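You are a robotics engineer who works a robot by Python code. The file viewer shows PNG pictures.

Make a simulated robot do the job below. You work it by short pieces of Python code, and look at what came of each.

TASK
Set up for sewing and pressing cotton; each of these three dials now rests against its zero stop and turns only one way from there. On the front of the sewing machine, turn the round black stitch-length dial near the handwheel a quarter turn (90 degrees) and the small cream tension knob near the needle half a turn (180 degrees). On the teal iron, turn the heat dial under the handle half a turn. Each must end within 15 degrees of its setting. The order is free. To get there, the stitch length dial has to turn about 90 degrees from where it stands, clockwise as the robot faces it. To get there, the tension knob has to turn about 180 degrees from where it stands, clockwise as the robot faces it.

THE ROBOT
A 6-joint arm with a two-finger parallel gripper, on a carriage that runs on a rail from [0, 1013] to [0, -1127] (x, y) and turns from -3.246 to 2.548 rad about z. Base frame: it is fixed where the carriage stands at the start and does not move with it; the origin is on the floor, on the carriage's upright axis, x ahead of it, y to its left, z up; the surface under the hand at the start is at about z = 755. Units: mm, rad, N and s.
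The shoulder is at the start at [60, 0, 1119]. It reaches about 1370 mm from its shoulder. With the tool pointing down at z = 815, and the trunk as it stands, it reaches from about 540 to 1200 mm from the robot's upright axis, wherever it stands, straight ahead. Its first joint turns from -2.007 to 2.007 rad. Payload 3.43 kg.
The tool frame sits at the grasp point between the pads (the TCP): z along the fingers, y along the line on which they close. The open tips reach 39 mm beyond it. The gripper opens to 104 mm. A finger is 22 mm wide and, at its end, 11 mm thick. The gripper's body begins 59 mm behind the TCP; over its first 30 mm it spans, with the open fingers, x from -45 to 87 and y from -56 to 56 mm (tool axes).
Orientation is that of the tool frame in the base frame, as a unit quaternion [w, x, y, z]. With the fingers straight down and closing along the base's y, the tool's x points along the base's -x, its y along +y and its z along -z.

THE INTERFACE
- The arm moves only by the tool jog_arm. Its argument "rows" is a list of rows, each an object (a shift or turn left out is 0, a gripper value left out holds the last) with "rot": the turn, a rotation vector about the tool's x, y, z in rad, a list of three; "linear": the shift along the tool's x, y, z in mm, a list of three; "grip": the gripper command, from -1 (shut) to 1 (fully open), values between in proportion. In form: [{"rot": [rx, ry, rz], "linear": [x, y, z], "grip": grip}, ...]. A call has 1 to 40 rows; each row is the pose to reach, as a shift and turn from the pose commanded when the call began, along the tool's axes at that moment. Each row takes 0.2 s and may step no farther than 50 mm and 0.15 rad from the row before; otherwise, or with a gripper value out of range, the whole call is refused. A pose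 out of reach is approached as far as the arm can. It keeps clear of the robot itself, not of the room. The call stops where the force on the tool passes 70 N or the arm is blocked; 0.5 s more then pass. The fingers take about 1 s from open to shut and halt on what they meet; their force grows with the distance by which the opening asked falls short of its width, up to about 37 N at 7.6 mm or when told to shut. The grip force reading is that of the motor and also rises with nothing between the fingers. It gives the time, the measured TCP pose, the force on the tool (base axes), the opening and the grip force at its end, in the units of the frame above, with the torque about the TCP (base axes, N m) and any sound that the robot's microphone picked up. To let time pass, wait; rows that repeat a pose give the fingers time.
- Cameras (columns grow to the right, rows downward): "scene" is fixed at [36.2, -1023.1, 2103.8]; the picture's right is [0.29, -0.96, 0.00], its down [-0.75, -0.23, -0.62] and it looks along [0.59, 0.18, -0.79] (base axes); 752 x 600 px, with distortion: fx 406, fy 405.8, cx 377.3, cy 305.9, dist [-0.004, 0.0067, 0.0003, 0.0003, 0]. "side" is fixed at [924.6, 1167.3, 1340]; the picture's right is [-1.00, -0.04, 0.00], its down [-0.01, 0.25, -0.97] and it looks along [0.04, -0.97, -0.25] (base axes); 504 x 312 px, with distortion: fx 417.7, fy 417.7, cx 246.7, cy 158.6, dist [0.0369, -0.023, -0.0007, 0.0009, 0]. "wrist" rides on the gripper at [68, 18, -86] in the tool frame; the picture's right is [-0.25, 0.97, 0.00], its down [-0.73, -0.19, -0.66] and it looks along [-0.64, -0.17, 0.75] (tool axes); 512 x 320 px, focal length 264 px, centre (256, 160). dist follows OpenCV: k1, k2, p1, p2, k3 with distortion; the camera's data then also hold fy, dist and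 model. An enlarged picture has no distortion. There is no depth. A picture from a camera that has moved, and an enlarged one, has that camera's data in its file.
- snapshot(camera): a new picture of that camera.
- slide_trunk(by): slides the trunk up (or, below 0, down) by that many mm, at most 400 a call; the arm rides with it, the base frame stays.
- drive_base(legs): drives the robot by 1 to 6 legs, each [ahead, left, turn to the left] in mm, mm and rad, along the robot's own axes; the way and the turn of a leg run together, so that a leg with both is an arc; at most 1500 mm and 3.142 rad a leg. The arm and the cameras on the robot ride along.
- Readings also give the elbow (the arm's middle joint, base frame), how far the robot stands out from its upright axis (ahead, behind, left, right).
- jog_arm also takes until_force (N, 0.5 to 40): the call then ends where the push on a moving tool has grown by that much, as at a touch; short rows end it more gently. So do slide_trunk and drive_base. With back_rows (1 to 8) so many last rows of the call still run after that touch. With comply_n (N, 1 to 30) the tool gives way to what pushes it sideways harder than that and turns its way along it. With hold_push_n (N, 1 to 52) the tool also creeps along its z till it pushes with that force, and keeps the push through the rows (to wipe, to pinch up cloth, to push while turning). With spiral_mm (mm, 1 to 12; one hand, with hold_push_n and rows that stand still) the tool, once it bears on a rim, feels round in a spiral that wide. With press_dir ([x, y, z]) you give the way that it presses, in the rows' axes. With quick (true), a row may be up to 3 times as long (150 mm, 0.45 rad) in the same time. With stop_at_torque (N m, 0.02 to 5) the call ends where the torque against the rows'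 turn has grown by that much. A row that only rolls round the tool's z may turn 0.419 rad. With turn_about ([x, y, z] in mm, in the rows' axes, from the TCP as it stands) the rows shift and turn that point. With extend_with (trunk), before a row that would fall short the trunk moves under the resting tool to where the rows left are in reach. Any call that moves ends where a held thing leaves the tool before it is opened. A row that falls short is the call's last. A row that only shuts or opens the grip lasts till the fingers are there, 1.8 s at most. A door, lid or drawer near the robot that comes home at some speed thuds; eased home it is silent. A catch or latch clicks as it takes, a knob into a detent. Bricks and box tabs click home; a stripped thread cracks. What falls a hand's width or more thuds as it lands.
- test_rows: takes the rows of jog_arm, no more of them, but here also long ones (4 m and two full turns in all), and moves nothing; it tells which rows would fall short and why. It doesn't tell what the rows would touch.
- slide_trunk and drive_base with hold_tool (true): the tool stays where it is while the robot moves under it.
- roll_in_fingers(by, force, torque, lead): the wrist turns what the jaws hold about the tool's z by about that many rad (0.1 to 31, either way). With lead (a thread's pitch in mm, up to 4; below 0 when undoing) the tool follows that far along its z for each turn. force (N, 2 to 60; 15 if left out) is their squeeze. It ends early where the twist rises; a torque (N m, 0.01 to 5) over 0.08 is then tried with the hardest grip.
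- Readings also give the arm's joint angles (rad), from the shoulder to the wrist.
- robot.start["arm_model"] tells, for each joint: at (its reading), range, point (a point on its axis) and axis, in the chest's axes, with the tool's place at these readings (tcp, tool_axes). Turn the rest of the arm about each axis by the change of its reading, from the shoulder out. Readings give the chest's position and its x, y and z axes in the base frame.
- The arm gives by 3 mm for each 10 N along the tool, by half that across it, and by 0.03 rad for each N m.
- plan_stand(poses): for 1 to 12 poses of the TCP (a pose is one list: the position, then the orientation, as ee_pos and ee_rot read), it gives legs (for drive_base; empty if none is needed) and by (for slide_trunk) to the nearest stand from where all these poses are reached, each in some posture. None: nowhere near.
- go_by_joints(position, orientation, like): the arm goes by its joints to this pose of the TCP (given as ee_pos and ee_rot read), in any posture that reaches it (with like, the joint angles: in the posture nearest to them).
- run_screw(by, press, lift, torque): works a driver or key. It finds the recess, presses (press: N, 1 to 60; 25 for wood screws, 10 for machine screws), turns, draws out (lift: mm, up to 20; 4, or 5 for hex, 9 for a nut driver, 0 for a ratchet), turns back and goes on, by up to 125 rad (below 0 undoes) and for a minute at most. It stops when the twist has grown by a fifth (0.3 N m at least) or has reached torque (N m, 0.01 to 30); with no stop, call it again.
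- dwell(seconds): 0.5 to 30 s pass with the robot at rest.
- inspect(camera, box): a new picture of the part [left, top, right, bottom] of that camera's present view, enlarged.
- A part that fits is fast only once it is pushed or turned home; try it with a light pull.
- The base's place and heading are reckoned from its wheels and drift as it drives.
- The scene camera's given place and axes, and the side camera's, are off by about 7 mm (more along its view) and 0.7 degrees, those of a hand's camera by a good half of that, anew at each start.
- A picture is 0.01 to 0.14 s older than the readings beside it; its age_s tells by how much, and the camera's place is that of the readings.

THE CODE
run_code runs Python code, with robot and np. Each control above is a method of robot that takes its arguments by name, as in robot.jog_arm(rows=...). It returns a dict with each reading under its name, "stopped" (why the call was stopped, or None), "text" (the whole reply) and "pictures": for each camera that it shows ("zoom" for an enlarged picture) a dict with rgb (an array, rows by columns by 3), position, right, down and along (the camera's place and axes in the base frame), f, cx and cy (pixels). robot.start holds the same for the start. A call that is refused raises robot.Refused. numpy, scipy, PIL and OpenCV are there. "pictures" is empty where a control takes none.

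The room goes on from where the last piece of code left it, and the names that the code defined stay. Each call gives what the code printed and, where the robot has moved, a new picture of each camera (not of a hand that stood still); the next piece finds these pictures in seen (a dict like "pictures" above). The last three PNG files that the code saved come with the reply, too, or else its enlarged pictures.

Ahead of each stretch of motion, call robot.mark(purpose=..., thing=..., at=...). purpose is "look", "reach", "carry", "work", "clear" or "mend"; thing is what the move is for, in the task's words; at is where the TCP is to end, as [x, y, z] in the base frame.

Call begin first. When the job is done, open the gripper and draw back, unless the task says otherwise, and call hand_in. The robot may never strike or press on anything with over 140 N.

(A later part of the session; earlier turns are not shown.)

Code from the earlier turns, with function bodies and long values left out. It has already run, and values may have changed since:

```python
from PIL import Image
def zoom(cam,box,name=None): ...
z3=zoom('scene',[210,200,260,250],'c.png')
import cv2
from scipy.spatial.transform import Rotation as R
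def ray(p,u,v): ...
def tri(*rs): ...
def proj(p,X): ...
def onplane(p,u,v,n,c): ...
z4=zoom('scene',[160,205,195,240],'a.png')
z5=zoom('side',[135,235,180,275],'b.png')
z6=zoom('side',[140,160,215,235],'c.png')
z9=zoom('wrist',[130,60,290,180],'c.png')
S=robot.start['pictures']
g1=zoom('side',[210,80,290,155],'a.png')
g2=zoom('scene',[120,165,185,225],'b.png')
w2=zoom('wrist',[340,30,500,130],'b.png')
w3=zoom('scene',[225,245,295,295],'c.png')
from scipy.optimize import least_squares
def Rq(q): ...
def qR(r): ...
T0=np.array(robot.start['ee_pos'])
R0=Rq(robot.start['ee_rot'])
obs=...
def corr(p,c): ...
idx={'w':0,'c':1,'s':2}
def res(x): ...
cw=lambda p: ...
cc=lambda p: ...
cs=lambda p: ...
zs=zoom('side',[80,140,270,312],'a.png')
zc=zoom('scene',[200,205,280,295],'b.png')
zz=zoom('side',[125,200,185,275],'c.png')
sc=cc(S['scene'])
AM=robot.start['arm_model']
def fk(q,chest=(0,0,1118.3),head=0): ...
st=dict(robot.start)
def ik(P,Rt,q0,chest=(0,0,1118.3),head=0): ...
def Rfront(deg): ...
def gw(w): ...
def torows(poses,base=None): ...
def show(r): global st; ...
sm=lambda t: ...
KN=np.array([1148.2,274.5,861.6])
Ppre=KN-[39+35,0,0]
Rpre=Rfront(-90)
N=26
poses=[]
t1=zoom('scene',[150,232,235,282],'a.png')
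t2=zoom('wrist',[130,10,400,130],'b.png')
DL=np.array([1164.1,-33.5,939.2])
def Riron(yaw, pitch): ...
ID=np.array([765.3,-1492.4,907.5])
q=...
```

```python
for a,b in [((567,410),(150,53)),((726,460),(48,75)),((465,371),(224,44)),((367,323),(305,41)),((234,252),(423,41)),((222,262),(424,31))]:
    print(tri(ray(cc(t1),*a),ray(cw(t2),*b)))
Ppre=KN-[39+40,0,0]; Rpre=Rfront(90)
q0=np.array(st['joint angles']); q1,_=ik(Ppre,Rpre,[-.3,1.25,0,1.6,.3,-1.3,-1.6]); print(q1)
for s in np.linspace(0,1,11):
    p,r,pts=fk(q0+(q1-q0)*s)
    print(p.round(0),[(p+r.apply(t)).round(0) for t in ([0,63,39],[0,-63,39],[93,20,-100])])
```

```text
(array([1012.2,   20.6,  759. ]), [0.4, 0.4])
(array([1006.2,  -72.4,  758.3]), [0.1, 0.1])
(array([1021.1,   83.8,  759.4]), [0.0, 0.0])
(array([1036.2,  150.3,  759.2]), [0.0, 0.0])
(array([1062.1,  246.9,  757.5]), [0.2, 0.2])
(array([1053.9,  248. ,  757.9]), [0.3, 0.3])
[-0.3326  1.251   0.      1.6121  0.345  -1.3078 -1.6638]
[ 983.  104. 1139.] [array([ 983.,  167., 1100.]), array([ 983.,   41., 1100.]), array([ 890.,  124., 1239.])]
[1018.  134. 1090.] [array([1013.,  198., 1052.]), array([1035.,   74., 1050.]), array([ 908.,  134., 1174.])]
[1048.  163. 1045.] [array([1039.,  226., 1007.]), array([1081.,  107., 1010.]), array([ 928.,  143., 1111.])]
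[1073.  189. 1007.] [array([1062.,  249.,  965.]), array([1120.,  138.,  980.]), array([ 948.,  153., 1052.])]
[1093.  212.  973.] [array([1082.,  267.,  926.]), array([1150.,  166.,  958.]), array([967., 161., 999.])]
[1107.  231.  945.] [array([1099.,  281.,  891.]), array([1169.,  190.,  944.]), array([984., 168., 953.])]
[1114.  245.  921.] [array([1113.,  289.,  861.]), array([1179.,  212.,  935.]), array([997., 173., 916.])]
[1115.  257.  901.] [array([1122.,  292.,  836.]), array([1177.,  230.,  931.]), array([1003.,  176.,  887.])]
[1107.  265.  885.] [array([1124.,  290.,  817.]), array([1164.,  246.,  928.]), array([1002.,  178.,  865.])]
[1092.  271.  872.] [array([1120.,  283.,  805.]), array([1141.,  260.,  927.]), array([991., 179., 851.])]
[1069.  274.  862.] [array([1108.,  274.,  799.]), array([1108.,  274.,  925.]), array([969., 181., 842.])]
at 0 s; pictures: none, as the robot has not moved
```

```python
def wristpath(q0,q1,Ps,ss,chest=(0,0,1118.3)):
    out=[]; x=np.array([q0[0],q0[1],q0[3]])
    for P,s in zip(Ps,ss):
        w=q0[4:]+(q1[4:]-q0[4:])*s
        mk=lambda x:np.r_[x[0],x[1],0,x[2],w]
        x=least_squares(lambda x:fk(mk(x),chest)[0]-P,x).x
        out.append(fk(mk(x),chest)[1])
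    return out
def trap(N,a=0.25):
    t=(np.arange(N)+.5)/N; v=np.minimum(1,np.minimum(t,1-t)/a); return np.cumsum(v)/v.sum()
ss=trap(22); Ps=[T0+(Ppre-T0)*s for s in ss]
Rs=wristpath(q0,q1,Ps,ss); Rs[-1]=Rpre
poses=[(P,r,104+(44-104)*s) for P,r,s in zip(Ps,Rs,ss)]
print([round((a.inv()*b).magnitude(),3) for a,b in zip([R0]+Rs,Rs)])
print(robot.test_rows(rows=torows(poses))['text'])
ext=poses+[(KN-[29,0,0],Rfront(a),None) for a in range(90,271,30)]
print(robot.test_rows(rows=torows(ext))['text'])
```

```text
[0.013, 0.037, 0.062, 0.085, 0.108, 0.131, 0.13, 0.129, 0.13, 0.131, 0.132, 0.134, 0.137, 0.14, 0.143, 0.147, 0.152, 0.128, 0.102, 0.075, 0.045, 0.015]
every row is in reach
every row is in reach
at 0 s; pictures: scene, wrist, side
```

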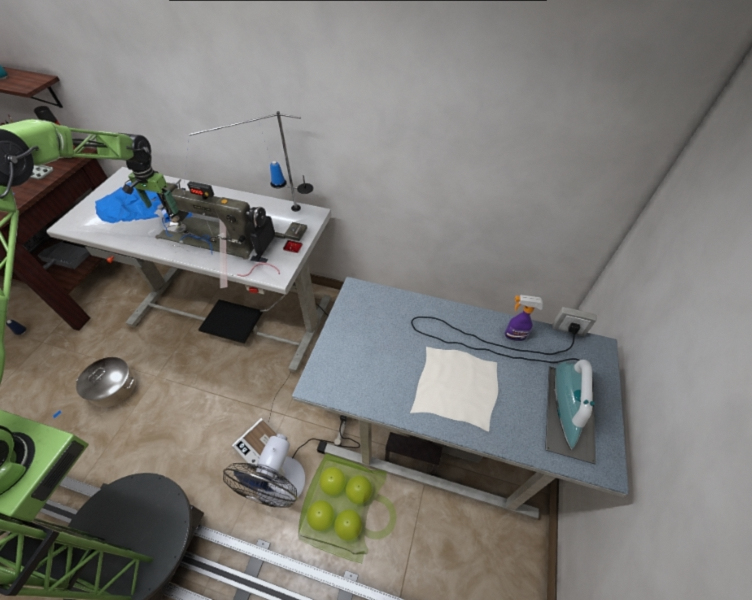

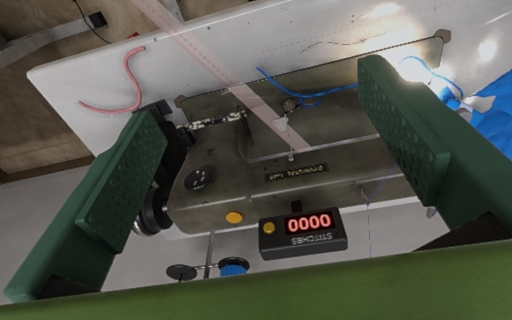

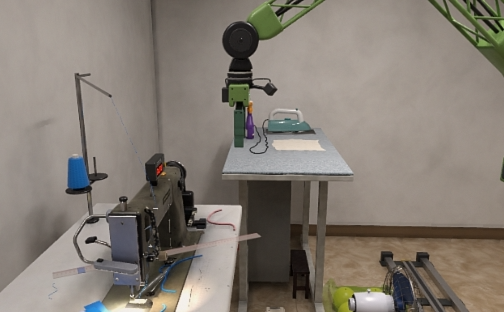

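```python
ss=trap(24); Ps=[T0+(Ppre-T0)*s for s in ss]
Rs=wristpath(q0,q1,Ps,ss); Rs[-1]=Rpre
poses=[(P,r,104+(44-104)*s) for P,r,s in zip(Ps,Rs,ss)]
t=robot.test_rows(rows=torows(poses))['text']; print(t)
if t.startswith('every'):
    robot.mark(purpose='reach',thing='tension knob',at=[float(a) for a in KN-[29,0,0]])
    show(robot.jog_arm(rows=torows(poses)))
    w=robot.snapshot(camera='wrist')['pictures']['wrist']; u,v=proj(w,KN); print(u,v)
    k1=zoom('wrist',[int(u-64),max(0,int(v-50)),int(u+64),max(0,int(v-50))+80],'a.png'); stk1=st
    k2=zoom('side',[140,225,240,290],'b.png')
    k3=zoom('scene',[135,200,195,255],'c.png')
```

```text
every row is in reach
{'stopped': None, 'time': 5.2, 'ee_pos': [1069.7, 275.1, 862.9], 'ee_rot': [0.501, -0.498, 0.502, -0.498], 'contact_force': [-0.2, -0.1, 0.1], 'ft_torque': [0.01, 0.03, 0.01], 'grip_width': 45.1, 'grip_force': 0.1, 'joint angles': [-0.332, 1.25, 0.0, 1.611, 0.344, -1.306, -1.658]}
["joints allow a turn about the tool's z of: [4.538, -1.222]"]
255.33492815905527 74.51663026697135
at 5 s; pictures: scene, wrist, side, a.png, b.png, c.png
```

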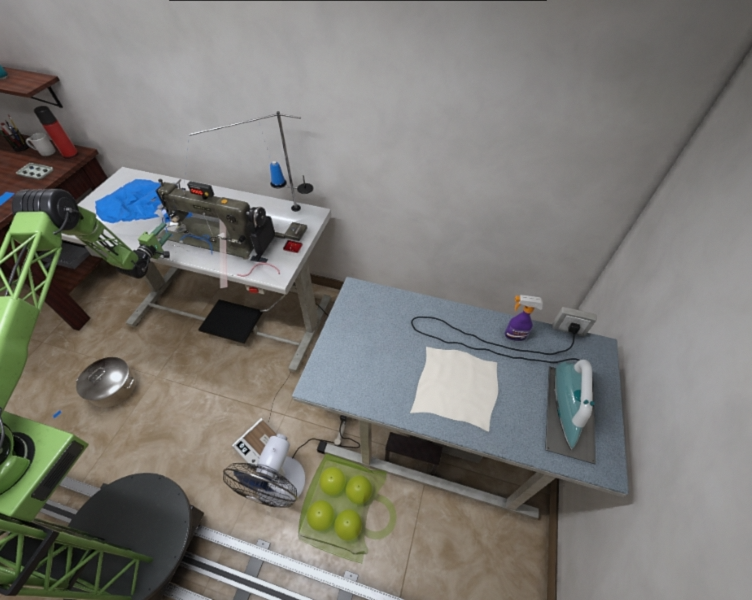

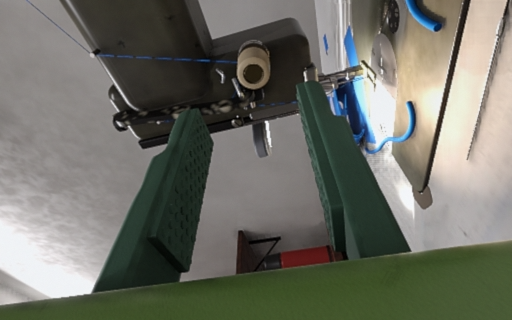

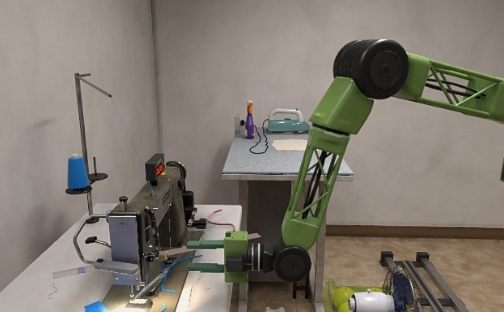

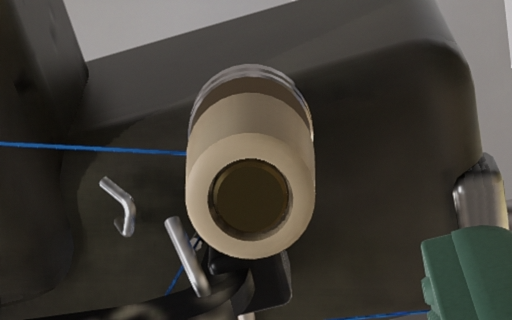

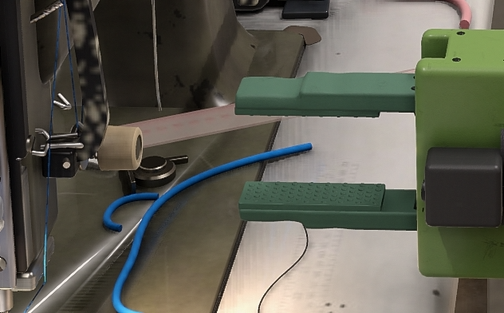

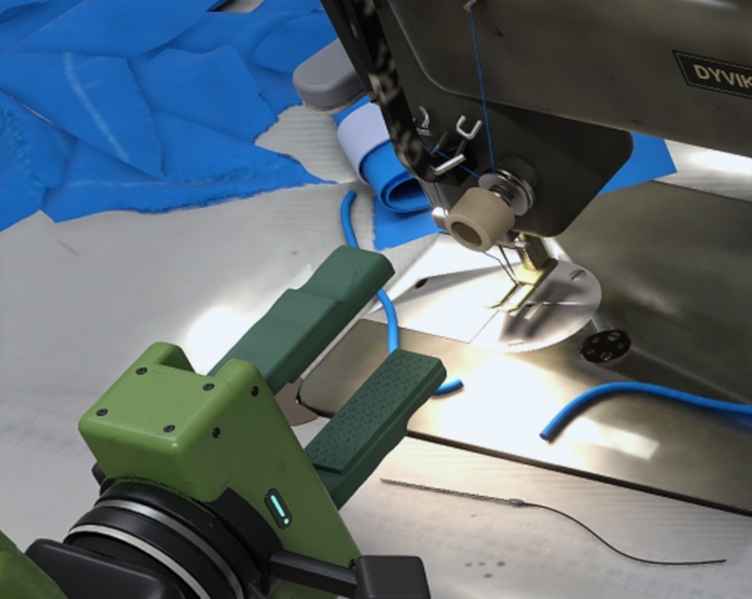

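```python
k4=zoom('wrist',[150,70,278,150],'a.png')
k5=zoom('wrist',[270,60,366,120],'b.png')
k6=zoom('side',[142,232,202,277],'c.png')
```

```text
at 5 s; pictures: a.png, b.png, c.png
```

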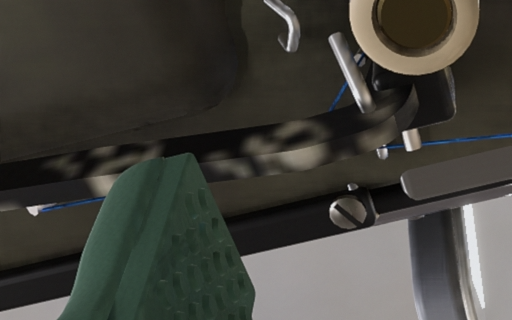

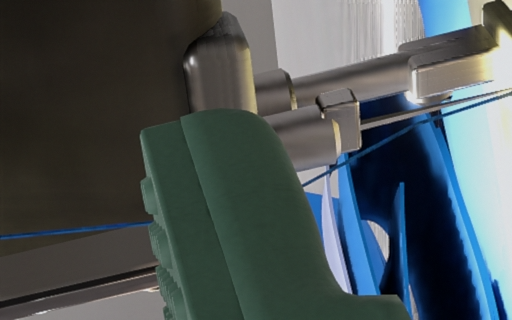

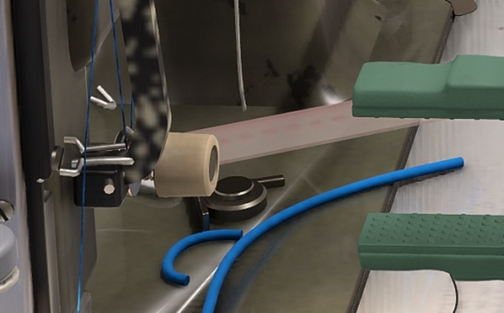

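```python
def corr2(p,c):
    M=np.array([p['right'],p['down'],p['along']]).T
    U,_,Vt=np.linalg.svd(M); M=U@Vt
    q=dict(p); q['position']=np.array(p['position'])+M@c[:3]
    M2=M@R.from_rotvec(c[3:]).as_matrix()
    q['right'],q['down'],q['along']=M2.T
    return q
s0=robot.start
obs['knob']=[('c',z4,311,281),('s',z5,322,161),('w',k1,250.5,200),('s',k6,213,163)]
obs['screw']=[('w',k4,347,213),('s',k6,56,158)]
obs['hook']=[('w',k4,366,108),('s',k6,132,162),('c',z4,266,192)]
for i,(a,b) in enumerate([((567,410),(150,53)),((726,460),(48,75)),((465,371),(224,44)),((367,323),(305,41)),((234,252),(423,41)),((222,262),(424,31))]):
    obs['sp%d'%i]=[('c',t1,*a),('w',t2,*b)]
# pad tip corners: (cam,pic,u,v,state,sx,sy)
fing=[('c',g2,374,400,s0,-1,1),('c',g2,338,433,s0,1,1),('w',w2,57,92,s0,1,1),('w',w2,57,222,s0,-1,1),
('w',k4,193,153,stk1,1,-1),('w',k4,255,292,stk1,-1,-1),('w',k5,140,130,stk1,1,1),
('s',k6,368,213,stk1,1,1),('s',k6,358,244,stk1,-1,1),('s',k6,352,116,stk1,-1,-1),
('c',k3,397,348,stk1,-1,1),('c',k3,440,358,stk1,1,1)]
def BA(obs,fing,verbose=True):
    names=list(obs)
    X0=np.array([tri(*[ray(p,u,v) for c,p,u,v in obs[n]])[0] for n in names])
    def res(x):
        C=x[:18].reshape(3,6); g=x[18:21]; X=x[21:].reshape(-1,3); o=[]
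        for n,P in zip(names,X):
            for c,p,u,v in obs[n]:
                s=np.hypot(1.2,p['f']*0.25/np.linalg.norm(P-p['position']))
                o+=list((proj(corr2(p,C[idx[c]]),P)-[u,v])/s)
        for c,p,u,v,s_,sx,sy in fing:
            P=np.array(s_['ee_pos'])+Rq(s_['ee_rot']).apply([sx*(11+g[0]),sy*(s_['grip_width']/2+g[1]),39+g[2]])
            s=np.hypot(1.5,p['f']*0.5/np.linalg.norm(P-p['position']))
            o+=list((proj(corr2(p,C[idx[c]]),P)-[u,v])/s)
        for i,s in enumerate([.55,1,1]):
            o+=list(C[i,:3]/(5*s))+list(C[i,3:]/(0.009*s))
        o+=list(g/[.5,1.5,.7])
        return np.array(o)
    sol=least_squares(res,np.r_[np.zeros(21),X0.ravel()],x_scale='jac')
    cov=np.linalg.inv(sol.jac.T@sol.jac); sd=np.sqrt(np.diag(cov))
    X=dict(zip(names,sol.x[21:].reshape(-1,3)))
    if verbose:
        print(sol.x[:18].reshape(3,6),sol.x[18:21]); print(sd[:6])
        for n,s in zip(names,sd[21:].reshape(-1,3)): print(n,X[n].round(1),s.round(1))
        print(sol.fun.round(1))
    return sol.x[:18].reshape(3,6),X
C2,XX=BA(obs,fing)
cw=lambda p:corr2(p,C2[0]); cc=lambda p:corr2(p,C2[1]); cs=lambda p:corr2(p,C2[2])
```

```text
[[  0.3133  -3.5882   1.8206  -0.0108   0.0066   0.0105]
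 [ -7.1817  12.8179 -10.2911  -0.0043   0.016    0.0036]
 [ -4.6873   7.6207  -6.1421   0.0023   0.0046   0.0116]] [-0.2433  1.252  -3.8284]
[0.4158 0.5919 0.8506 0.0024 0.0022 0.0025]
1 [1167.5  -33.6  953.2] [0.9 0.7 0.8]
2 [1167.6  -22.9  947.4] [0.8 0.7 0.8]
3 [1167.7  -22.8  935.2] [0.8 0.7 0.8]
4 [1167.7  -33.6  929.7] [0.9 0.7 0.8]
ob [1217.9   10.8  988.2] [1.  0.9 0.9]
yb [1194.3   68.2 1031.3] [0.9 0.8 0.8]
scr [1176.3  109.7  926.8] [0.8 0.8 0.8]
seam [1184.9  120.9  771.7] [0.8 0.8 0.8]
pk1 [1017.1  -94.   762.5] [1.2 1.  1.1]
pk2 [1075.7 -269.7  762.2] [1.5 1.2 1.4]
knob [1154.6  276.1  862.1] [0.5 0.4 0.3]
bl1 [1161.3  329.2  758.3] [2.  2.2 2.5]
bl2 [1263.5  456.9  754.1] [4.4 5.  5. ]
ib1 [  702.  -1488.5   971.2] [4.1 4.1 4.4]
ib2 [  702.6 -1505.3   970.5] [4.1 4.1 4.4]
is1 [  887.5 -1430.8   824.5] [4.2 3.8 4.5]
is2 [  591.9 -1428.9   822.9] [4.  4.  4.7]
screw [1191.1  332.2  893. ] [0.6 0.6 0.4]
hook [1174.6  299.6  876.2] [0.6 0.4 0.3]
sp0 [1017.2   22.   759. ] [1.2 1.1 1.5]
sp1 [1010.7  -71.2  758. ] [1.3 1.1 1.5]
sp2 [1026.2   85.4  759.5] [1.2 1.1 1.6]
sp3 [1041.8  152.2  759.4] [1.3 1.3 1.8]
sp4 [1068.6  249.3  757.5] [1.5 1.7 2.2]
sp5 [1060.2  250.4  758.1] [1.5 1.7 2.2]
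[ 0.7  0.2  0.3  0.7  0.1 -0.5  0.7  0.4  0.3  0.6  0.2 -0.4  1.   0.9  0.4  0.7  0.6 -0.2  0.6  0.7  0.2  0.4  0.4 -0.1 -0.4  0.3 -0.5  1.2 -1.2
 -0.8 -0.   0.4 -0.   0.   0.1  0.3 -0.2 -0.6 -0.  -0.2 -0.2 -0.1 -0.4 -0.   0.1 -1.1  0.4  0.5 -0.2 -0.5  0.2 -0.5 -0.1  0.4 -0.4 -0.7  0.  -0.3
 -0.8  0.1  1.4  1.7 -0.7  1.3 -3.1  0.9 -0.2  1.8 -0.3  1.  -0.5  0.5  0.  -0.3  0.1 -0.1  0.2  0.2  0.1 -0.1  0.1  0.1  0.  -0.1 -0.1 -0.1 -0.
  0.1 -0.4 -0.2 -0.2  0.3 -1.3 -0.2  0.1  1.6  3.  -1.7  2.4 -1.5 -1.5 -3.  -0.2  0.2 -0.1  0.4 -0.   0.  -0.   0.   0.1 -0.1  0.  -0.1 -0.   0.
 -0.   0.  -0.2  0.2 -0.2  0.4  0.2 -0.1  0.1 -0.3 -2.5 -0.2 -1.6  0.4  1.5  2.1  1.7  2.5  0.5 -1.4  0.5 -3.2 -3.3 -0.9 -0.9 -1.  -1.3 -1.2 -1.5
 -1.3  1.4 -0.6  2.5 -0.3  0.1 -1.3  0.7 -2.2  1.3  2.1 -1.4  2.6 -2.1 -0.5  1.8  0.4 -0.9  1.5 -1.2  0.3  0.5  1.3 -0.5  0.8 -5.5]
at 5 s; pictures: none, as the robot has not moved
```

```python
scr=[('c',g2,474,123,s0,-1,-1,0),('c',g2,424,171,s0,1,-1,0),('c',g2,503,182,s0,-1,-1,1),('c',g2,452,230,s0,1,-1,1),
('c',k3,141,371,stk1,-1,-1,1),('c',k3,208,386,stk1,1,-1,1),('c',k3,102,412,stk1,-1,-1,0),('c',k3,169,429,stk1,1,-1,0),
('s',g1,178,37,s0,-1,1,0),('s',g1,230,37,s0,1,1,0),('s',g1,178,79,s0,-1,1,1),('s',g1,231,79,s0,1,1,1),
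('s',k2,460,33,stk1,1,-1,1),('s',k2,457,60,stk1,-1,-1,1)]
def BA(obs,fing,verbose=True):
    names=list(obs); n0=25
    X0=np.array([tri(*[ray(p,u,v) for c,p,u,v in obs[n]])[0] for n in names])
    def res(x):
        C=x[:18].reshape(3,6); g=x[18:25]; X=x[n0:].reshape(-1,3); o=[]
        for n,P in zip(names,X):
            for c,p,u,v in obs[n]:
                s=np.hypot(1.2,p['f']*0.25/np.linalg.norm(P-p['position']))
                o+=list((proj(corr2(p,C[idx[c]]),P)-[u,v])/s)
        for c,p,u,v,s_,sx,sy in fing:
            P=np.array(s_['ee_pos'])+Rq(s_['ee_rot']).apply([sx*(11+g[0]),sy*(s_['grip_width']/2+g[1]),39+g[2]])
            s=np.hypot(1.5,p['f']*0.5/np.linalg.norm(P-p['position']))
            o+=list((proj(corr2(p,C[idx[c]]),P)-[u,v])/s)
        for c,p,u,v,s_,sx,sy,fr in scr:
            P=np.array(s_['ee_pos'])+Rq(s_['ee_rot']).apply([sx*(15+g[3]),sy*(56+g[4]),-70+g[5] if fr else -95+g[6]])
            s=np.hypot(1.,p['f']*0.5/np.linalg.norm(P-p['position']))
            o+=list((proj(corr2(p,C[idx[c]]),P)-[u,v])/s)
        for i,s in enumerate([.55,1,1]):
            o+=list(C[i,:3]/(np.array([5,5,10])*s))+list(C[i,3:]/(0.009*s))
        o+=list(g/[1,3,6,10,10,10,10])
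        return np.array(o)
    sol=least_squares(res,np.r_[np.zeros(n0),X0.ravel()],x_scale='jac')
    cov=np.linalg.inv(sol.jac.T@sol.jac); sd=np.sqrt(np.diag(cov))
    X=dict(zip(names,sol.x[n0:].reshape(-1,3)))
    if verbose:
        print(sol.x[:18].reshape(3,6),sol.x[18:n0]); print(sd[:6],sd[18:25])
        for n,s in zip(names,sd[n0:].reshape(-1,3)): print(n,X[n].round(1),s.round(1))
        print(sol.fun.round(1))
    return sol.x[:18].reshape(3,6),X
C2,XX=BA(obs,fing)
```

```text
[[ 0.5773 -2.1577  3.2962 -0.0034  0.0051  0.0099]
 [-5.0647 18.8422 -6.7382 -0.0013  0.0144  0.0024]
 [-1.4617  6.0813 -0.9797  0.      0.0027  0.0111]] [-0.4475  0.7553 -5.334   0.0431 -0.8159 -8.07   -8.0205]
[0.4136 0.666  0.8336 0.0025 0.0022 0.0023] [0.2124 0.2639 0.5518 0.1982 0.4679 0.583  0.6425]
1 [1166.1  -33.3  952.1] [0.7 0.7 0.7]
2 [1166.1  -22.6  946.3] [0.7 0.7 0.7]
3 [1166.2  -22.5  934.1] [0.7 0.7 0.7]
4 [1166.2  -33.3  928.6] [0.8 0.7 0.7]
ob [1216.1   11.1  987.2] [0.9 0.9 0.8]
yb [1192.4   68.3 1030.3] [0.8 0.8 0.7]
scr [1174.4  109.6  926.2] [0.8 0.8 0.7]
seam [1182.9  120.7  771.3] [0.8 0.8 0.8]
pk1 [1015.8  -94.2  761.5] [1.1 1.  1.1]
pk2 [1074.6 -269.6  761.1] [1.4 1.3 1.3]
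knob [1152.3  275.6  862. ] [0.6 0.4 0.3]
bl1 [1158.2  327.7  759.5] [1.9 2.1 2.4]
bl2 [1256.   450.6  759.9] [4.1 4.7 4.6]
ib1 [  704.3 -1488.5   966. ] [3.6 4.4 4.3]
ib2 [  705.  -1505.3   965.2] [3.6 4.5 4.3]
is1 [  889.7 -1430.    819.9] [3.7 4.1 4.4]
is2 [  594.2 -1428.7   818.1] [3.5 4.3 4.5]
screw [1188.9  330.6  892.4] [0.6 0.6 0.4]
hook [1172.2  298.8  876. ] [0.6 0.4 0.3]
sp0 [1015.8   21.8  758.1] [1.2 1.  1.5]
sp1 [1009.3  -71.5  757.1] [1.3 1.1 1.4]
sp2 [1024.8   85.3  758.6] [1.2 1.1 1.6]
sp3 [1040.3  152.   758.5] [1.3 1.2 1.8]
sp4 [1066.9  249.   756.9] [1.6 1.7 2.2]
sp5 [1058.5  250.1  757.4] [1.5 1.7 2.1]
[ 0.4 -0.4  0.1  0.5 -0.3 -0.7  0.4 -0.2  0.1  0.5 -0.2 -0.5  0.7  0.4  0.3  0.6  0.2 -0.4  0.3  0.2  0.1  0.3  0.1 -0.2 -0.5  0.2 -0.6  1.3 -1.4
 -1.  -0.1 -0.  -0.1 -0.  -0.   0.1 -0.2 -0.9  0.  -0.2 -0.3 -0.2 -0.2  0.4  0.1 -0.8  0.5  0.5 -0.1 -0.1  0.1 -0.3  0.2  0.4 -0.  -0.1 -0.1  0.2
 -0.4 -0.3  1.4  1.5 -0.5  1.4 -3.1  0.8 -0.1  1.9 -0.2  0.8 -0.4  0.4  0.1 -0.3  0.1 -0.1  0.4  0.3  0.1 -0.3  0.3  0.2  0.1 -0.2 -0.4 -0.3 -0.1
  0.3 -0.3 -0.2 -0.1  0.2 -1.4 -0.3  0.1  1.7  2.8 -1.   2.4 -1.4 -0.7 -3.  -0.2  0.3 -0.1  0.5 -0.1  0.1 -0.   0.2  0.  -0.   0.  -0.  -0.   0.
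 -0.   0.  -0.2  0.1 -0.1  0.3  0.3 -0.2  0.2 -0.4 -2.6 -5.3 -1.5 -5.1  2.3  1.9  2.6  2.5  0.5 -1.1  0.4 -2.9 -3.6 -0.7 -1.9 -1.2 -2.2 -1.5 -2.4
 -0.5  1.2 -2.1  1.8 -1.9  0.4  1.  -0.4  1.2  0.   1.7  0.5  2.   0.4  1.2  0.2  1.7 -0.5  1.5 -0.4  0.9 -0.3  0.3 -0.1  0.   0.3  1.5 -0.5  1.2
  2.8 -1.   2.  -1.5  0.2 -0.8  0.6 -0.7  1.   2.  -1.   3.8 -0.7 -0.1  1.6  0.3 -0.3  1.2 -0.1  0.   0.3  1.2 -0.4  0.3 -0.9  0.  -0.1 -0.8 -0.8]
at 5 s; pictures: none, as the robot has not moved
```

```python
def intool(P,s_): return Rq(s_['ee_rot']).inv().apply(np.array(P)-s_['ee_pos']).round(1)
print('open: screw',intool(onplane(cs(g1),178,79,[0,1,0],104.3+55.2),s0),'body end',intool(onplane(cs(g1),175,111,[0,1,0],104.3+55),s0),'tip',intool(onplane(cs(g1),205,281,[0,1,0],104.3+62),s0))
print('45: screw',intool(onplane(cs(k2),457,60,[0,1,0],275.1+15),stk1),'body end',intool(onplane(cs(k2),416,100,[0,1,0],275.1+22),stk1),'tip',intool(onplane(cs(k2),235,112,[0,1,0],275.1+11),stk1),intool(onplane(cs(k2),240,208,[0,1,0],275.1+11),stk1),'pad back',intool(onplane(cs(k2),383,208,[0,1,0],275.1+11),stk1),'step',intool(onplane(cs(k2),300,222,[0,1,0],275.1+11),stk1))
print('wrist open',intool(onplane(cw(w2),57,92,[1,0,0],981.9-10.6),s0),intool(onplane(cw(w2),57,222,[1,0,0],981.9+10.6),s0))
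print('wrist 45',intool(onplane(cw(k4),193,153,[0,1,0],275.1-10.6),stk1),intool(onplane(cw(k4),255,292,[0,1,0],275.1+10.6),stk1),intool(onplane(cw(k5),140,130,[0,1,0],275.1-10.6),stk1))
```

```text
open: screw [-15.2  55.  -79.2] body end [-17.4  54.9 -60.6] tip [-1.  62.1 39.2]
45: screw [-15.3 -54.2 -76.7] body end [-22.2 -36.7 -57.4] tip [-11.2 -24.4  31.7] [-10.8  27.   31.6] pad back [-10.8  26.5 -38.7] step [-10.8  34.5   2.4]
wrist open [10.6 52.4 36.2] [-10.6  52.3  36.5]
wrist 45 [ 10.4 -23.5  32.9] [-10.8 -23.4  31.6] [10.7 24.9 31.7]
at 5 s; pictures: none, as the robot has not moved
```

```python
def BA(obs,fing,verbose=True):
    names=list(obs); n0=26
    X0=np.array([tri(*[ray(p,u,v) for c,p,u,v in obs[n]])[0] for n in names])
    def res(x):
        C=x[:18].reshape(3,6); g=x[18:n0]; X=x[n0:].reshape(-1,3); o=[]
        for n,P in zip(names,X):
            for c,p,u,v in obs[n]:
                s=np.hypot(1.2,p['f']*0.3/np.linalg.norm(P-p['position']))
                o+=list((proj(corr2(p,C[idx[c]]),P)-[u,v])/s)
        for c,p,u,v,s_,sx,sy in fing:
            P=np.array(s_['ee_pos'])+Rq(s_['ee_rot']).apply([sx*(11+g[0]),sy*(s_['grip_width']/2+g[1]),39+g[2]+g[7]*(s_['grip_width']-104)])
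            s=np.hypot(1.5,p['f']*0.5/np.linalg.norm(P-p['position']))
            o+=list((proj(corr2(p,C[idx[c]]),P)-[u,v])/s)
        for c,p,u,v,s_,sx,sy,fr in scr:
            P=np.array(s_['ee_pos'])+Rq(s_['ee_rot']).apply([sx*(15+g[3]),sy*(56+g[4]),-70+g[5] if fr else -95+g[6]])
            s=np.hypot(1.,p['f']*0.6/np.linalg.norm(P-p['position']))
            o+=list((proj(corr2(p,C[idx[c]]),P)-[u,v])/s)
        for i,s in enumerate([.55,1,1]):
            o+=list(C[i,:3]/(np.array([5,5,10])*s))+list(C[i,3:]/(0.009*s))
        o+=list(g/[1,3,1.5,10,10,10,10,.3])
        return np.array(o)
    sol=least_squares(res,np.r_[np.zeros(n0),X0.ravel()],x_scale='jac',loss='soft_l1',f_scale=1.5)
    cov=np.linalg.inv(sol.jac.T@sol.jac); sd=np.sqrt(np.diag(cov))
    X=dict(zip(names,sol.x[n0:].reshape(-1,3)))
    if verbose:
        print(sol.x[:18].reshape(3,6),sol.x[18:n0]); print(sd[:6],sd[18:n0])
        for n,s in zip(names,sd[n0:].reshape(-1,3)): print(n,X[n].round(1),s.round(1))
        print(sol.fun.round(1))
    return sol.x[:18].reshape(3,6),X
C2,XX=BA(obs,fing)
KN=XX['knob']
print('knob rim',[onplane(cw(k1),u,v,[1,0,0],KN[0]+1)-KN for u,v in [(186,196),(315,196),(250,259),(250,133)]])
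print('knob back',onplane(cs(k6),160,195,[0,1,0],KN[1])-KN)
for y in (299,307): print('guard front edge',[(onplane(cs(k6),u,v,[0,1,0],y)-KN).round(1) for u,v in [(168,100),(169,125),(164,150),(155,168),(143,179),(130,183)]])
print('guard right edge',[(onplane(cw(k4),u,v,[1,0,0],KN[0]+dx)-KN).round(1) for u,v,dx in [(250,152,8),(330,138,9),(380,122,13),(410,100,20)]])
```

```text
[[ 0.3668 -0.4454  3.255   0.0029  0.0048  0.0031]
 [-1.5594  7.6665 -1.4778 -0.0056  0.0116 -0.0018]
 [ 1.5322  8.5692  1.1537  0.0034  0.0007  0.0048]] [-0.253   0.86   -1.0202 -0.0048 -0.4993 -9.1802 -8.6999  0.1442]
[0.4809 0.8541 0.9752 0.0032 0.0025 0.0026] [0.274  0.2986 0.7143 0.2321 0.5535 0.7024 0.7545 0.0142]
1 [1164.8  -32.8  952.9] [0.8 0.8 0.8]
2 [1164.7  -22.2  947.1] [0.8 0.8 0.8]
3 [1164.8  -22.1  935. ] [0.9 0.8 0.8]
4 [1164.8  -32.9  929.5] [0.9 0.8 0.9]
ob [1214.8   11.8  987.3] [1.1 1.  1. ]
yb [1191.    68.8 1030.4] [0.8 0.8 0.8]
scr [1172.4  109.7  926.5] [0.9 0.8 0.8]
seam [1180.   120.4  772.1] [1.  0.9 0.9]
pk1 [1014.2  -94.9  764. ] [1.3 1.1 1.3]
pk2 [1073.6 -269.3  763.8] [1.6 1.5 1.6]
knob [1149.4  274.9  862.4] [0.8 0.5 0.5]
bl1 [1153.6  325.8  761. ] [2.2 2.3 2.7]
bl2 [1249.1  447.1  762.2] [4.4 5.1 5. ]
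ib1 [  709.5 -1483.3   975. ] [4.  5.2 5.3]
ib2 [  710.2 -1500.    974.2] [4.1 5.3 5.3]
is1 [  893.3 -1424.9   828.2] [4.2 4.9 5.4]
is2 [  599.2 -1424.8   828.2] [4.  4.9 5.5]
screw [1186.2  329.3  892.1] [0.8 0.6 0.5]
hook [1169.7  298.4  875.7] [1.  0.6 0.7]
sp0 [1013.7   20.7  760.3] [1.4 1.2 1.6]
sp1 [1007.7  -72.2  759.6] [1.4 1.2 1.6]
sp2 [1022.3   84.   760.6] [1.3 1.2 1.7]
sp3 [1037.5  150.6  760.4] [1.4 1.3 1.9]
sp4 [1063.4  247.3  758.6] [1.7 1.8 2.3]
sp5 [1055.1  248.4  759.1] [1.6 1.8 2.3]
[ 0.2 -0.7  0.1  0.1 -0.3 -0.5  0.2 -0.5  0.1  0.1 -0.2 -0.4  0.6  0.1  0.3  0.2  0.2 -0.3  0.2 -0.1  0.1  0.   0.1 -0.1 -0.5  0.1 -0.5  1.1 -1.4
 -0.7 -0.1 -0.2  0.  -0.3  0.1  0.2 -0.1 -1.   0.1 -0.3 -0.2 -0.2  0.1  0.5  0.2 -0.6  0.5  0.4 -0.1 -0.3  0.1 -0.3  0.   0.2 -0.1 -0.3 -0.1  0.1
 -0.7 -0.2  1.6  0.9 -0.4  0.3 -2.8  1.   0.   0.9 -0.2  0.9 -0.4  0.4 -0.   0.  -0.   0.   0.4  0.3  0.1 -0.3  0.3  0.2  0.1 -0.2 -0.3 -0.3 -0.1
  0.3 -0.7 -0.4 -0.2  0.4 -0.5 -0.1  0.   0.6  4.4  0.   1.7 -1.   0.2 -2.9 -0.2  0.2 -0.1  0.5 -0.1  0.1 -0.   0.1  0.  -0.   0.  -0.1 -0.   0.
 -0.   0.  -0.2  0.1 -0.1  0.3  0.2 -0.2  0.2 -0.4  0.2 -1.1  0.9 -0.5  0.7 -3.   0.9 -2.3 -0.2  0.8  0.1  0.5 -1.5  1.2 -0.1 -0.1 -0.6 -0.2 -0.4
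  0.2 -0.7 -0.7  0.3 -0.3  0.1  0.3 -0.8  0.6 -0.4  0.4 -0.2  0.8 -0.  -0.  -0.3  0.6 -0.5  0.  -0.6 -0.4 -0.2  0.  -0.1 -0.   0.1  0.6 -0.6  0.6
  1.2  0.2  0.3 -0.4  0.1 -0.2  0.6  0.6  1.   0.6 -0.3  1.5 -0.1 -0.6  1.3 -0.2  0.3  1.7  0.1  0.4  0.1  0.5 -0.3  0.3 -0.7 -0.  -0.  -0.9 -0.9
  0.5]
knob rim [array([ 0.9633, -3.0167,  8.8735]), array([  0.9633,   2.3833, -10.9265]), array([0.9633, 9.9833, 1.8735]), array([ 0.9633, -9.9167, -3.6265])]
knob back [ 18.8633  -0.0167 -11.8265]
guard front edge [array([ 7.7, 24.1, 35.7]), array([ 7.8, 24.1, 26.7]), array([10. , 24.1, 17.6]), array([13.4, 24.1, 11. ]), array([17.7, 24.1,  6.9]), array([22.1, 24.1,  5.4])]
guard front edge [array([ 5.5, 32.1, 39.7]), array([ 5.7, 32.1, 30.8]), array([ 7.8, 32.1, 21.8]), array([11.2, 32.1, 15.2]), array([15.4, 32.1, 11.2]), array([19.8, 32.1,  9.7])]
guard right edge [array([ 8. , 19.9, 35.5]), array([ 9. , 21.6, 20.9]), array([13. , 22.9, 11.9]), array([20. , 23.5,  6.4])]
at 5 s; pictures: none, as the robot has not moved
```

```python
tipz=lambda w:38.0+0.135*(w-104)
tilt=R.from_rotvec([0,np.radians(2.5),0])
GK=KN+[5,0,0]   # middle of the pinch on the knob axis
def kpose(a): 
    Rt=tilt*Rfront(a); return GK-Rt.apply([0,0,tipz(23)-5]),Rt
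def lin(P0,Ra,w0,P1,Rb,w1,N,a=0.3):
    d=(Ra.inv()*Rb).as_rotvec()
    return [(np.array(P0)+(np.array(P1)-P0)*s,Ra*R.from_rotvec(d*s),None if w1 is None else w0+(w1-w0)*s) for s in trap(N,a)]
cur=lambda:(np.array(st['ee_pos']),Rq(st['ee_rot']))
Pg,Rg=kpose(90); print(Pg)
poses=lin(*cur(),44,Pg,Rg,34,7)+[(Pg,Rg,15)]
show(robot.jog_arm(rows=torows(poses)))
print(np.array(st['ee_pos'])-Pg,(Rg.inv()*Rq(st['ee_rot'])).as_rotvec())
k7=zoom('side',[142,232,202,277],'a.png'); k8=zoom('wrist',[176,80,336,180],'b.png'); k9=zoom('scene',[150,205,195,250],'c.png'); stk2=st
```

```text
[1132.3927  274.9167  863.3889]
{'stopped': None, 'time': 8.1, 'ee_pos': [1132.6, 276.5, 863.3], 'ee_rot': [-0.488, 0.51, -0.508, 0.493], 'contact_force': [0.2, -0.1, 0.5], 'ft_torque': [0.08, -0.25, 0.04], 'grip_width': 20.7, 'grip_force': 22.1, 'joint angles': [-0.311, 1.278, 0.0, 1.449, 0.347, -1.14, -1.716]}
["joints allow a turn about the tool's z of: [4.712, -1.222]"]
[ 0.2073  1.5833 -0.0889] [ 0.0066  0.0032 -0.0069]
at 8 s; pictures: scene, wrist, side, a.png, b.png, c.png
```

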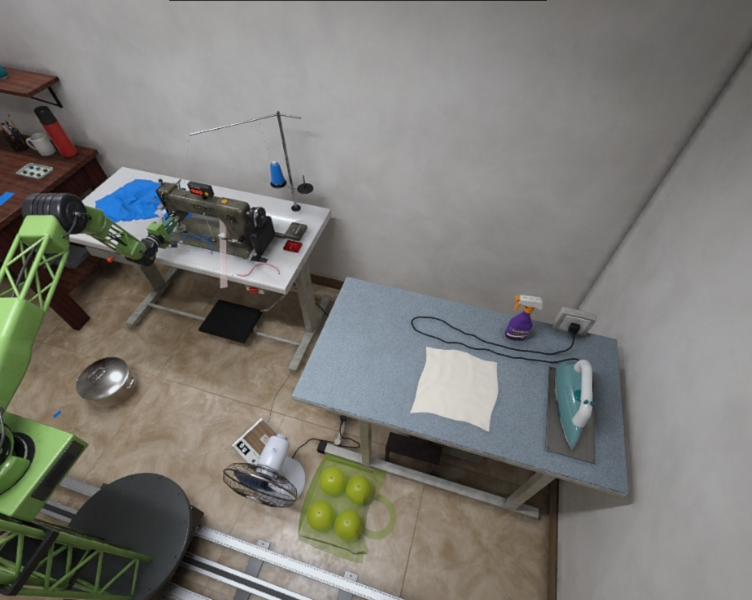

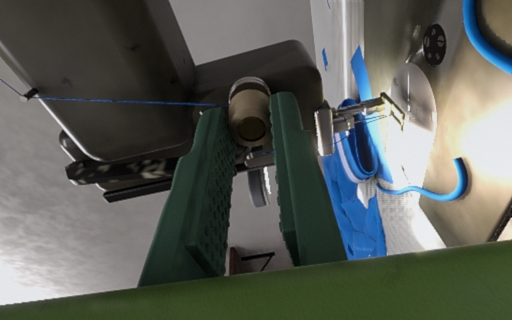

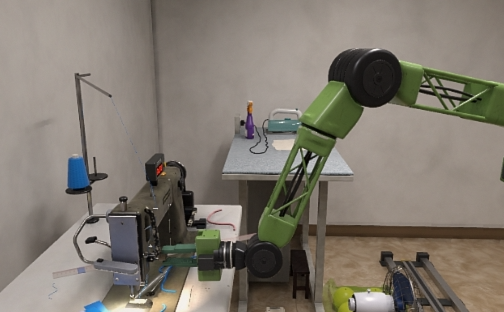

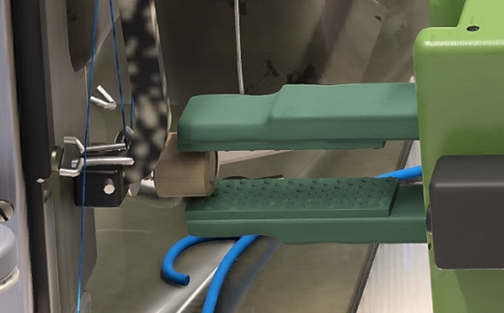

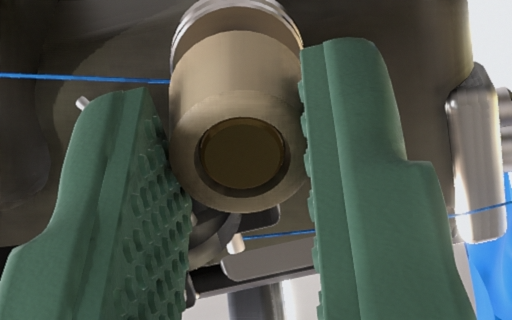

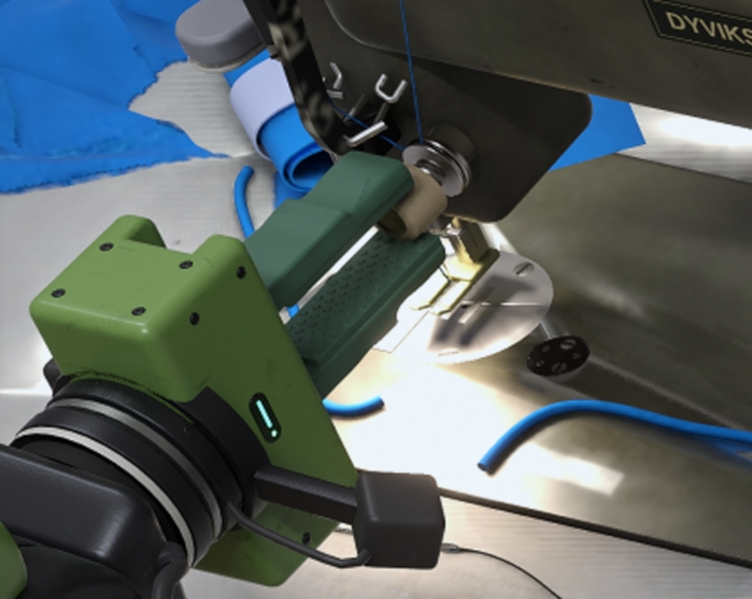

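```python
Pk=onplane(cw(k8),243,156,[1,0,0],KN[0]); print(Pk,intool(Pk,st))
print(tri(ray(cw(k8),243,156),ray(cw(k1),250.5,200)))
print('hole diam',np.linalg.norm(onplane(cw(k1),208,200,[1,0,0],KN[0])-onplane(cw(k1),293,200,[1,0,0],KN[0])),np.linalg.norm(onplane(cw(k8),196,156,[1,0,0],KN[0])-onplane(cw(k8),291,156,[1,0,0],KN[0])))
print(fk(st['joint angles'],st['chest position'])[0], st['chest position'], st['robot x, y, heading'])
for i in range(2):
    r=robot.snapshot(camera='wrist'); print(r['text'], r['pictures']['wrist']['position'])
print([intool(onplane(cw(k8),u,v,[0,1,0],276.5-10.7),st) for u,v in [(146,86),(301,48)]])
```

```text
[1149.4  276.1  862.9] [ 0.3 -0.2 16.8]
(array([1143.9,  272.5,  861.5]), [0.7, 0.7])
hole diam 13.46291201783626 13.516286472252647
[1132.9456  275.1868  862.4929] [0.0, -0.1, 1118.3] [-5.2, 0.2, -0.002]
taken [1045.7  208.8  848.8]
taken [1045.7  208.8  848.8]
[array([ 10.7, -11.9,  24.3]), array([10.5, 10.9, 24.9])]
at 8 s; pictures: none, as the robot has not moved
```

```python
def avgzoom(cam,box,n=4):
    ps=[zoom(cam,box) for _ in range(n)]
    p=dict(ps[0]); p['rgb']=np.mean([q['rgb'].astype(float) for q in ps],0); return p
def enh(img,name,sc=2,gain=10,sig=8):
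    g=np.log(img.astype(float).mean(2)+8); g=cv2.GaussianBlur(g,(0,0),1.0)-cv2.GaussianBlur(g,(0,0),sig)
    o=np.clip(128+g*128*gain,0,255).astype(np.uint8)
    Image.fromarray(cv2.resize(o,None,fx=sc,fy=sc,interpolation=cv2.INTER_CUBIC)).save(name)
kb=avgzoom('wrist',[202,88,298,148]); enh(kb['rgb'],'a.png')
Image.fromarray(cv2.resize(np.clip(kb['rgb']*1.8,0,255).astype(np.uint8),None,fx=2,fy=2,interpolation=cv2.INTER_CUBIC)).save('b.png')
```

```text
at 8 s; pictures: a.png, b.png
```

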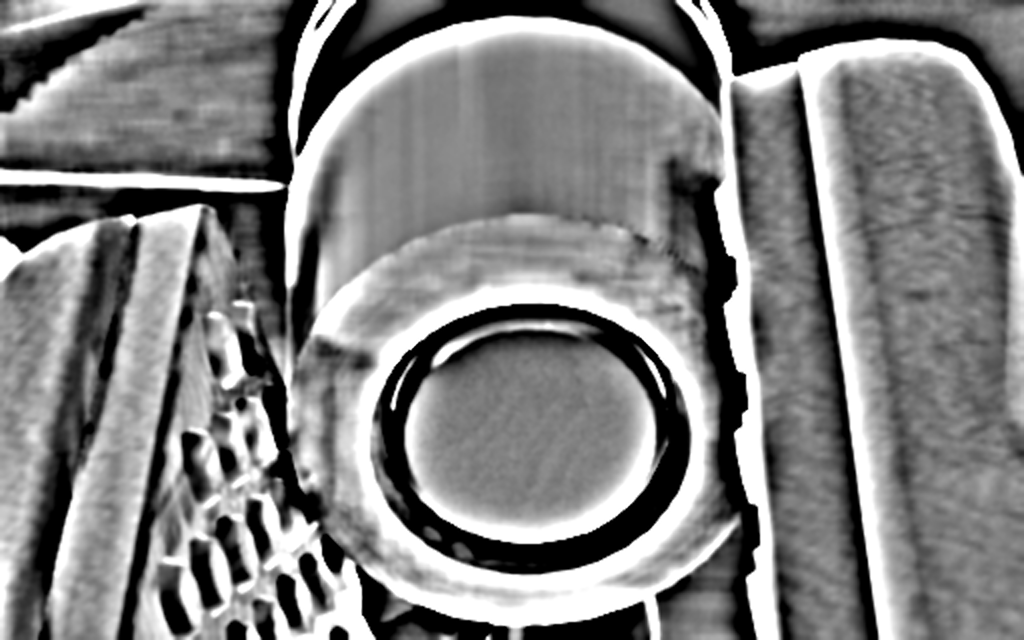

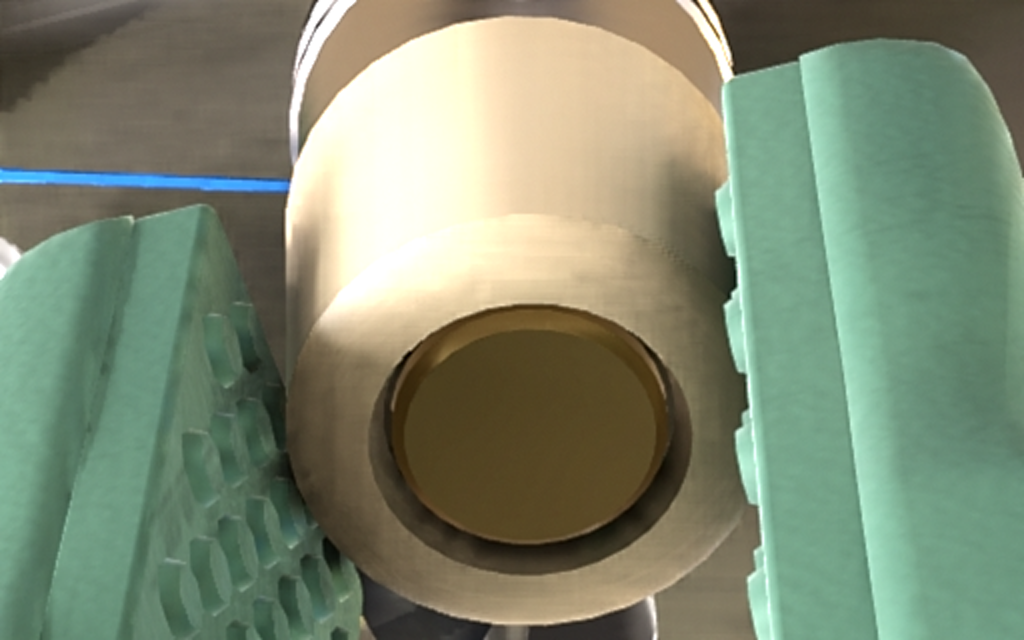

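```python
robot.mark(purpose='work',thing='tension knob',at=[float(a) for a in Pg])
rows=[{'rot':[0,0,float(np.radians(180)*s)]} for s in trap(16)]
show(robot.jog_arm(rows=rows,stop_at_torque=0.6)); stk3=st
print(np.degrees((Rq(stk2['ee_rot']).inv()*Rq(st['ee_rot'])).as_rotvec()))
ka=avgzoom('wrist',[202,88,298,148]); enh(ka['rgb'],'a.png')
k10=zoom('side',[142,232,202,277],'b.png')
```

```text
{'stopped': None, 'time': 11.6, 'ee_pos': [1132.5, 274.7, 863.6], 'ee_rot': [0.49, 0.507, 0.511, 0.491], 'contact_force': [-0.2, -0.3, 3.5], 'ft_torque': [-0.02, -0.22, 0.08], 'grip_width': 20.3, 'grip_force': 21.8, 'joint angles': [-0.309, 1.278, 0.0, 1.452, 0.337, -1.143, 1.436]}
["joints allow a turn about the tool's z of: [1.571, -4.363]"]
[   0.7259    0.002  -179.7778]
at 12 s; pictures: scene, wrist, side, a.png, b.png
```

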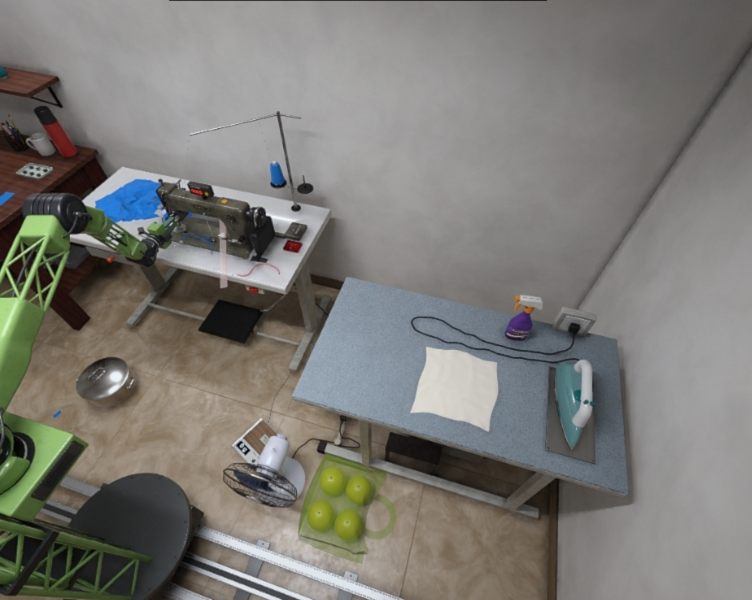

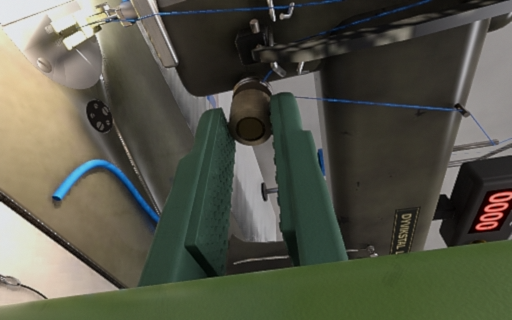

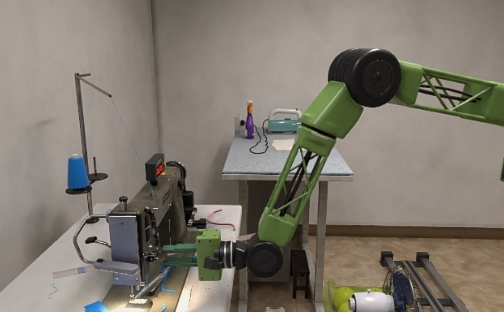

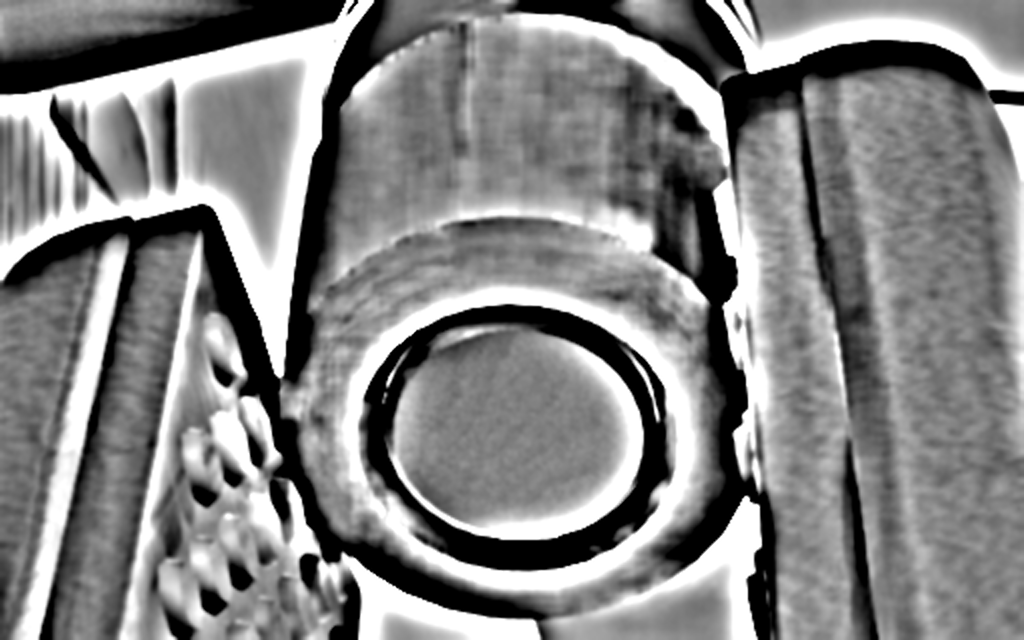

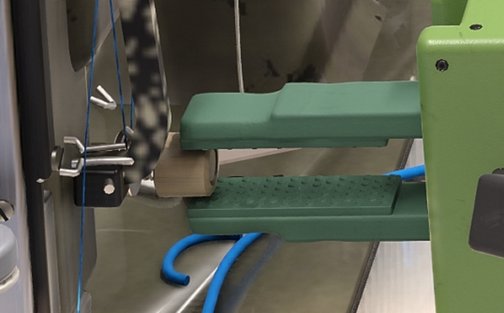

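```python
def unwrap(p,s_,c,r,zs,angs):
    Rt=Rq(s_['ee_rot']); P=np.array(s_['ee_pos']); pc=cw(p)
    ax=np.array([1.,0,0]); ex=Rt.apply([1,0,0]); ex-=ax*(ex@ax); ex/=np.linalg.norm(ex); ey=np.cross(ax,ex)
    C0=onplane(pc,*c,[1,0,0],KN[0])
    m=np.array([[proj(pc,C0+ax*z+r*(np.cos(a)*ex+np.sin(a)*ey)) for a in angs] for z in zs]).astype(np.float32)
    return cv2.remap(np.log(p['rgb'].mean(2)+5).astype(np.float32),m[...,0],m[...,1],cv2.INTER_LINEAR)
angs=np.radians(np.arange(-45,75,.5)); zs=np.linspace(3,15,40)
A=unwrap(kb,stk2,(265,219),11.5,zs,angs); B=unwrap(ka,stk3,(258,219),11.5,zs,angs)
from scipy.ndimage import gaussian_filter1d as gf
a=A.mean(0);a=gf(a,1)-gf(a,6);b=B.mean(0);b=gf(b,1)-gf(b,6)
cr=[(np.corrcoef(a[30:-30],np.roll(b,k)[30:-30])[0,1].round(2),k/2) for k in range(-28,29)]
print(sorted(cr)[::-1][:8])
im=np.full((400,960,3),255,np.uint8)
for s,col,o in((a,(255,0,0),120),(b,(0,0,255),280)):
    cv2.polylines(im,[np.c_[np.arange(len(s))*4,o-s/s[20:-20].std()*25].astype(np.int32)],False,col)
Image.fromarray(im).save('a.png')
```

```text
[(np.float64(0.77), 0.0), (np.float64(0.75), -0.5), (np.float64(0.67), 0.5), (np.float64(0.56), 1.0), (np.float64(0.56), -1.0), (np.float64(0.44), 1.5), (np.float64(0.38), -9.0), (np.float64(0.38), -9.5)]
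at 12 s; pictures: a.png
```

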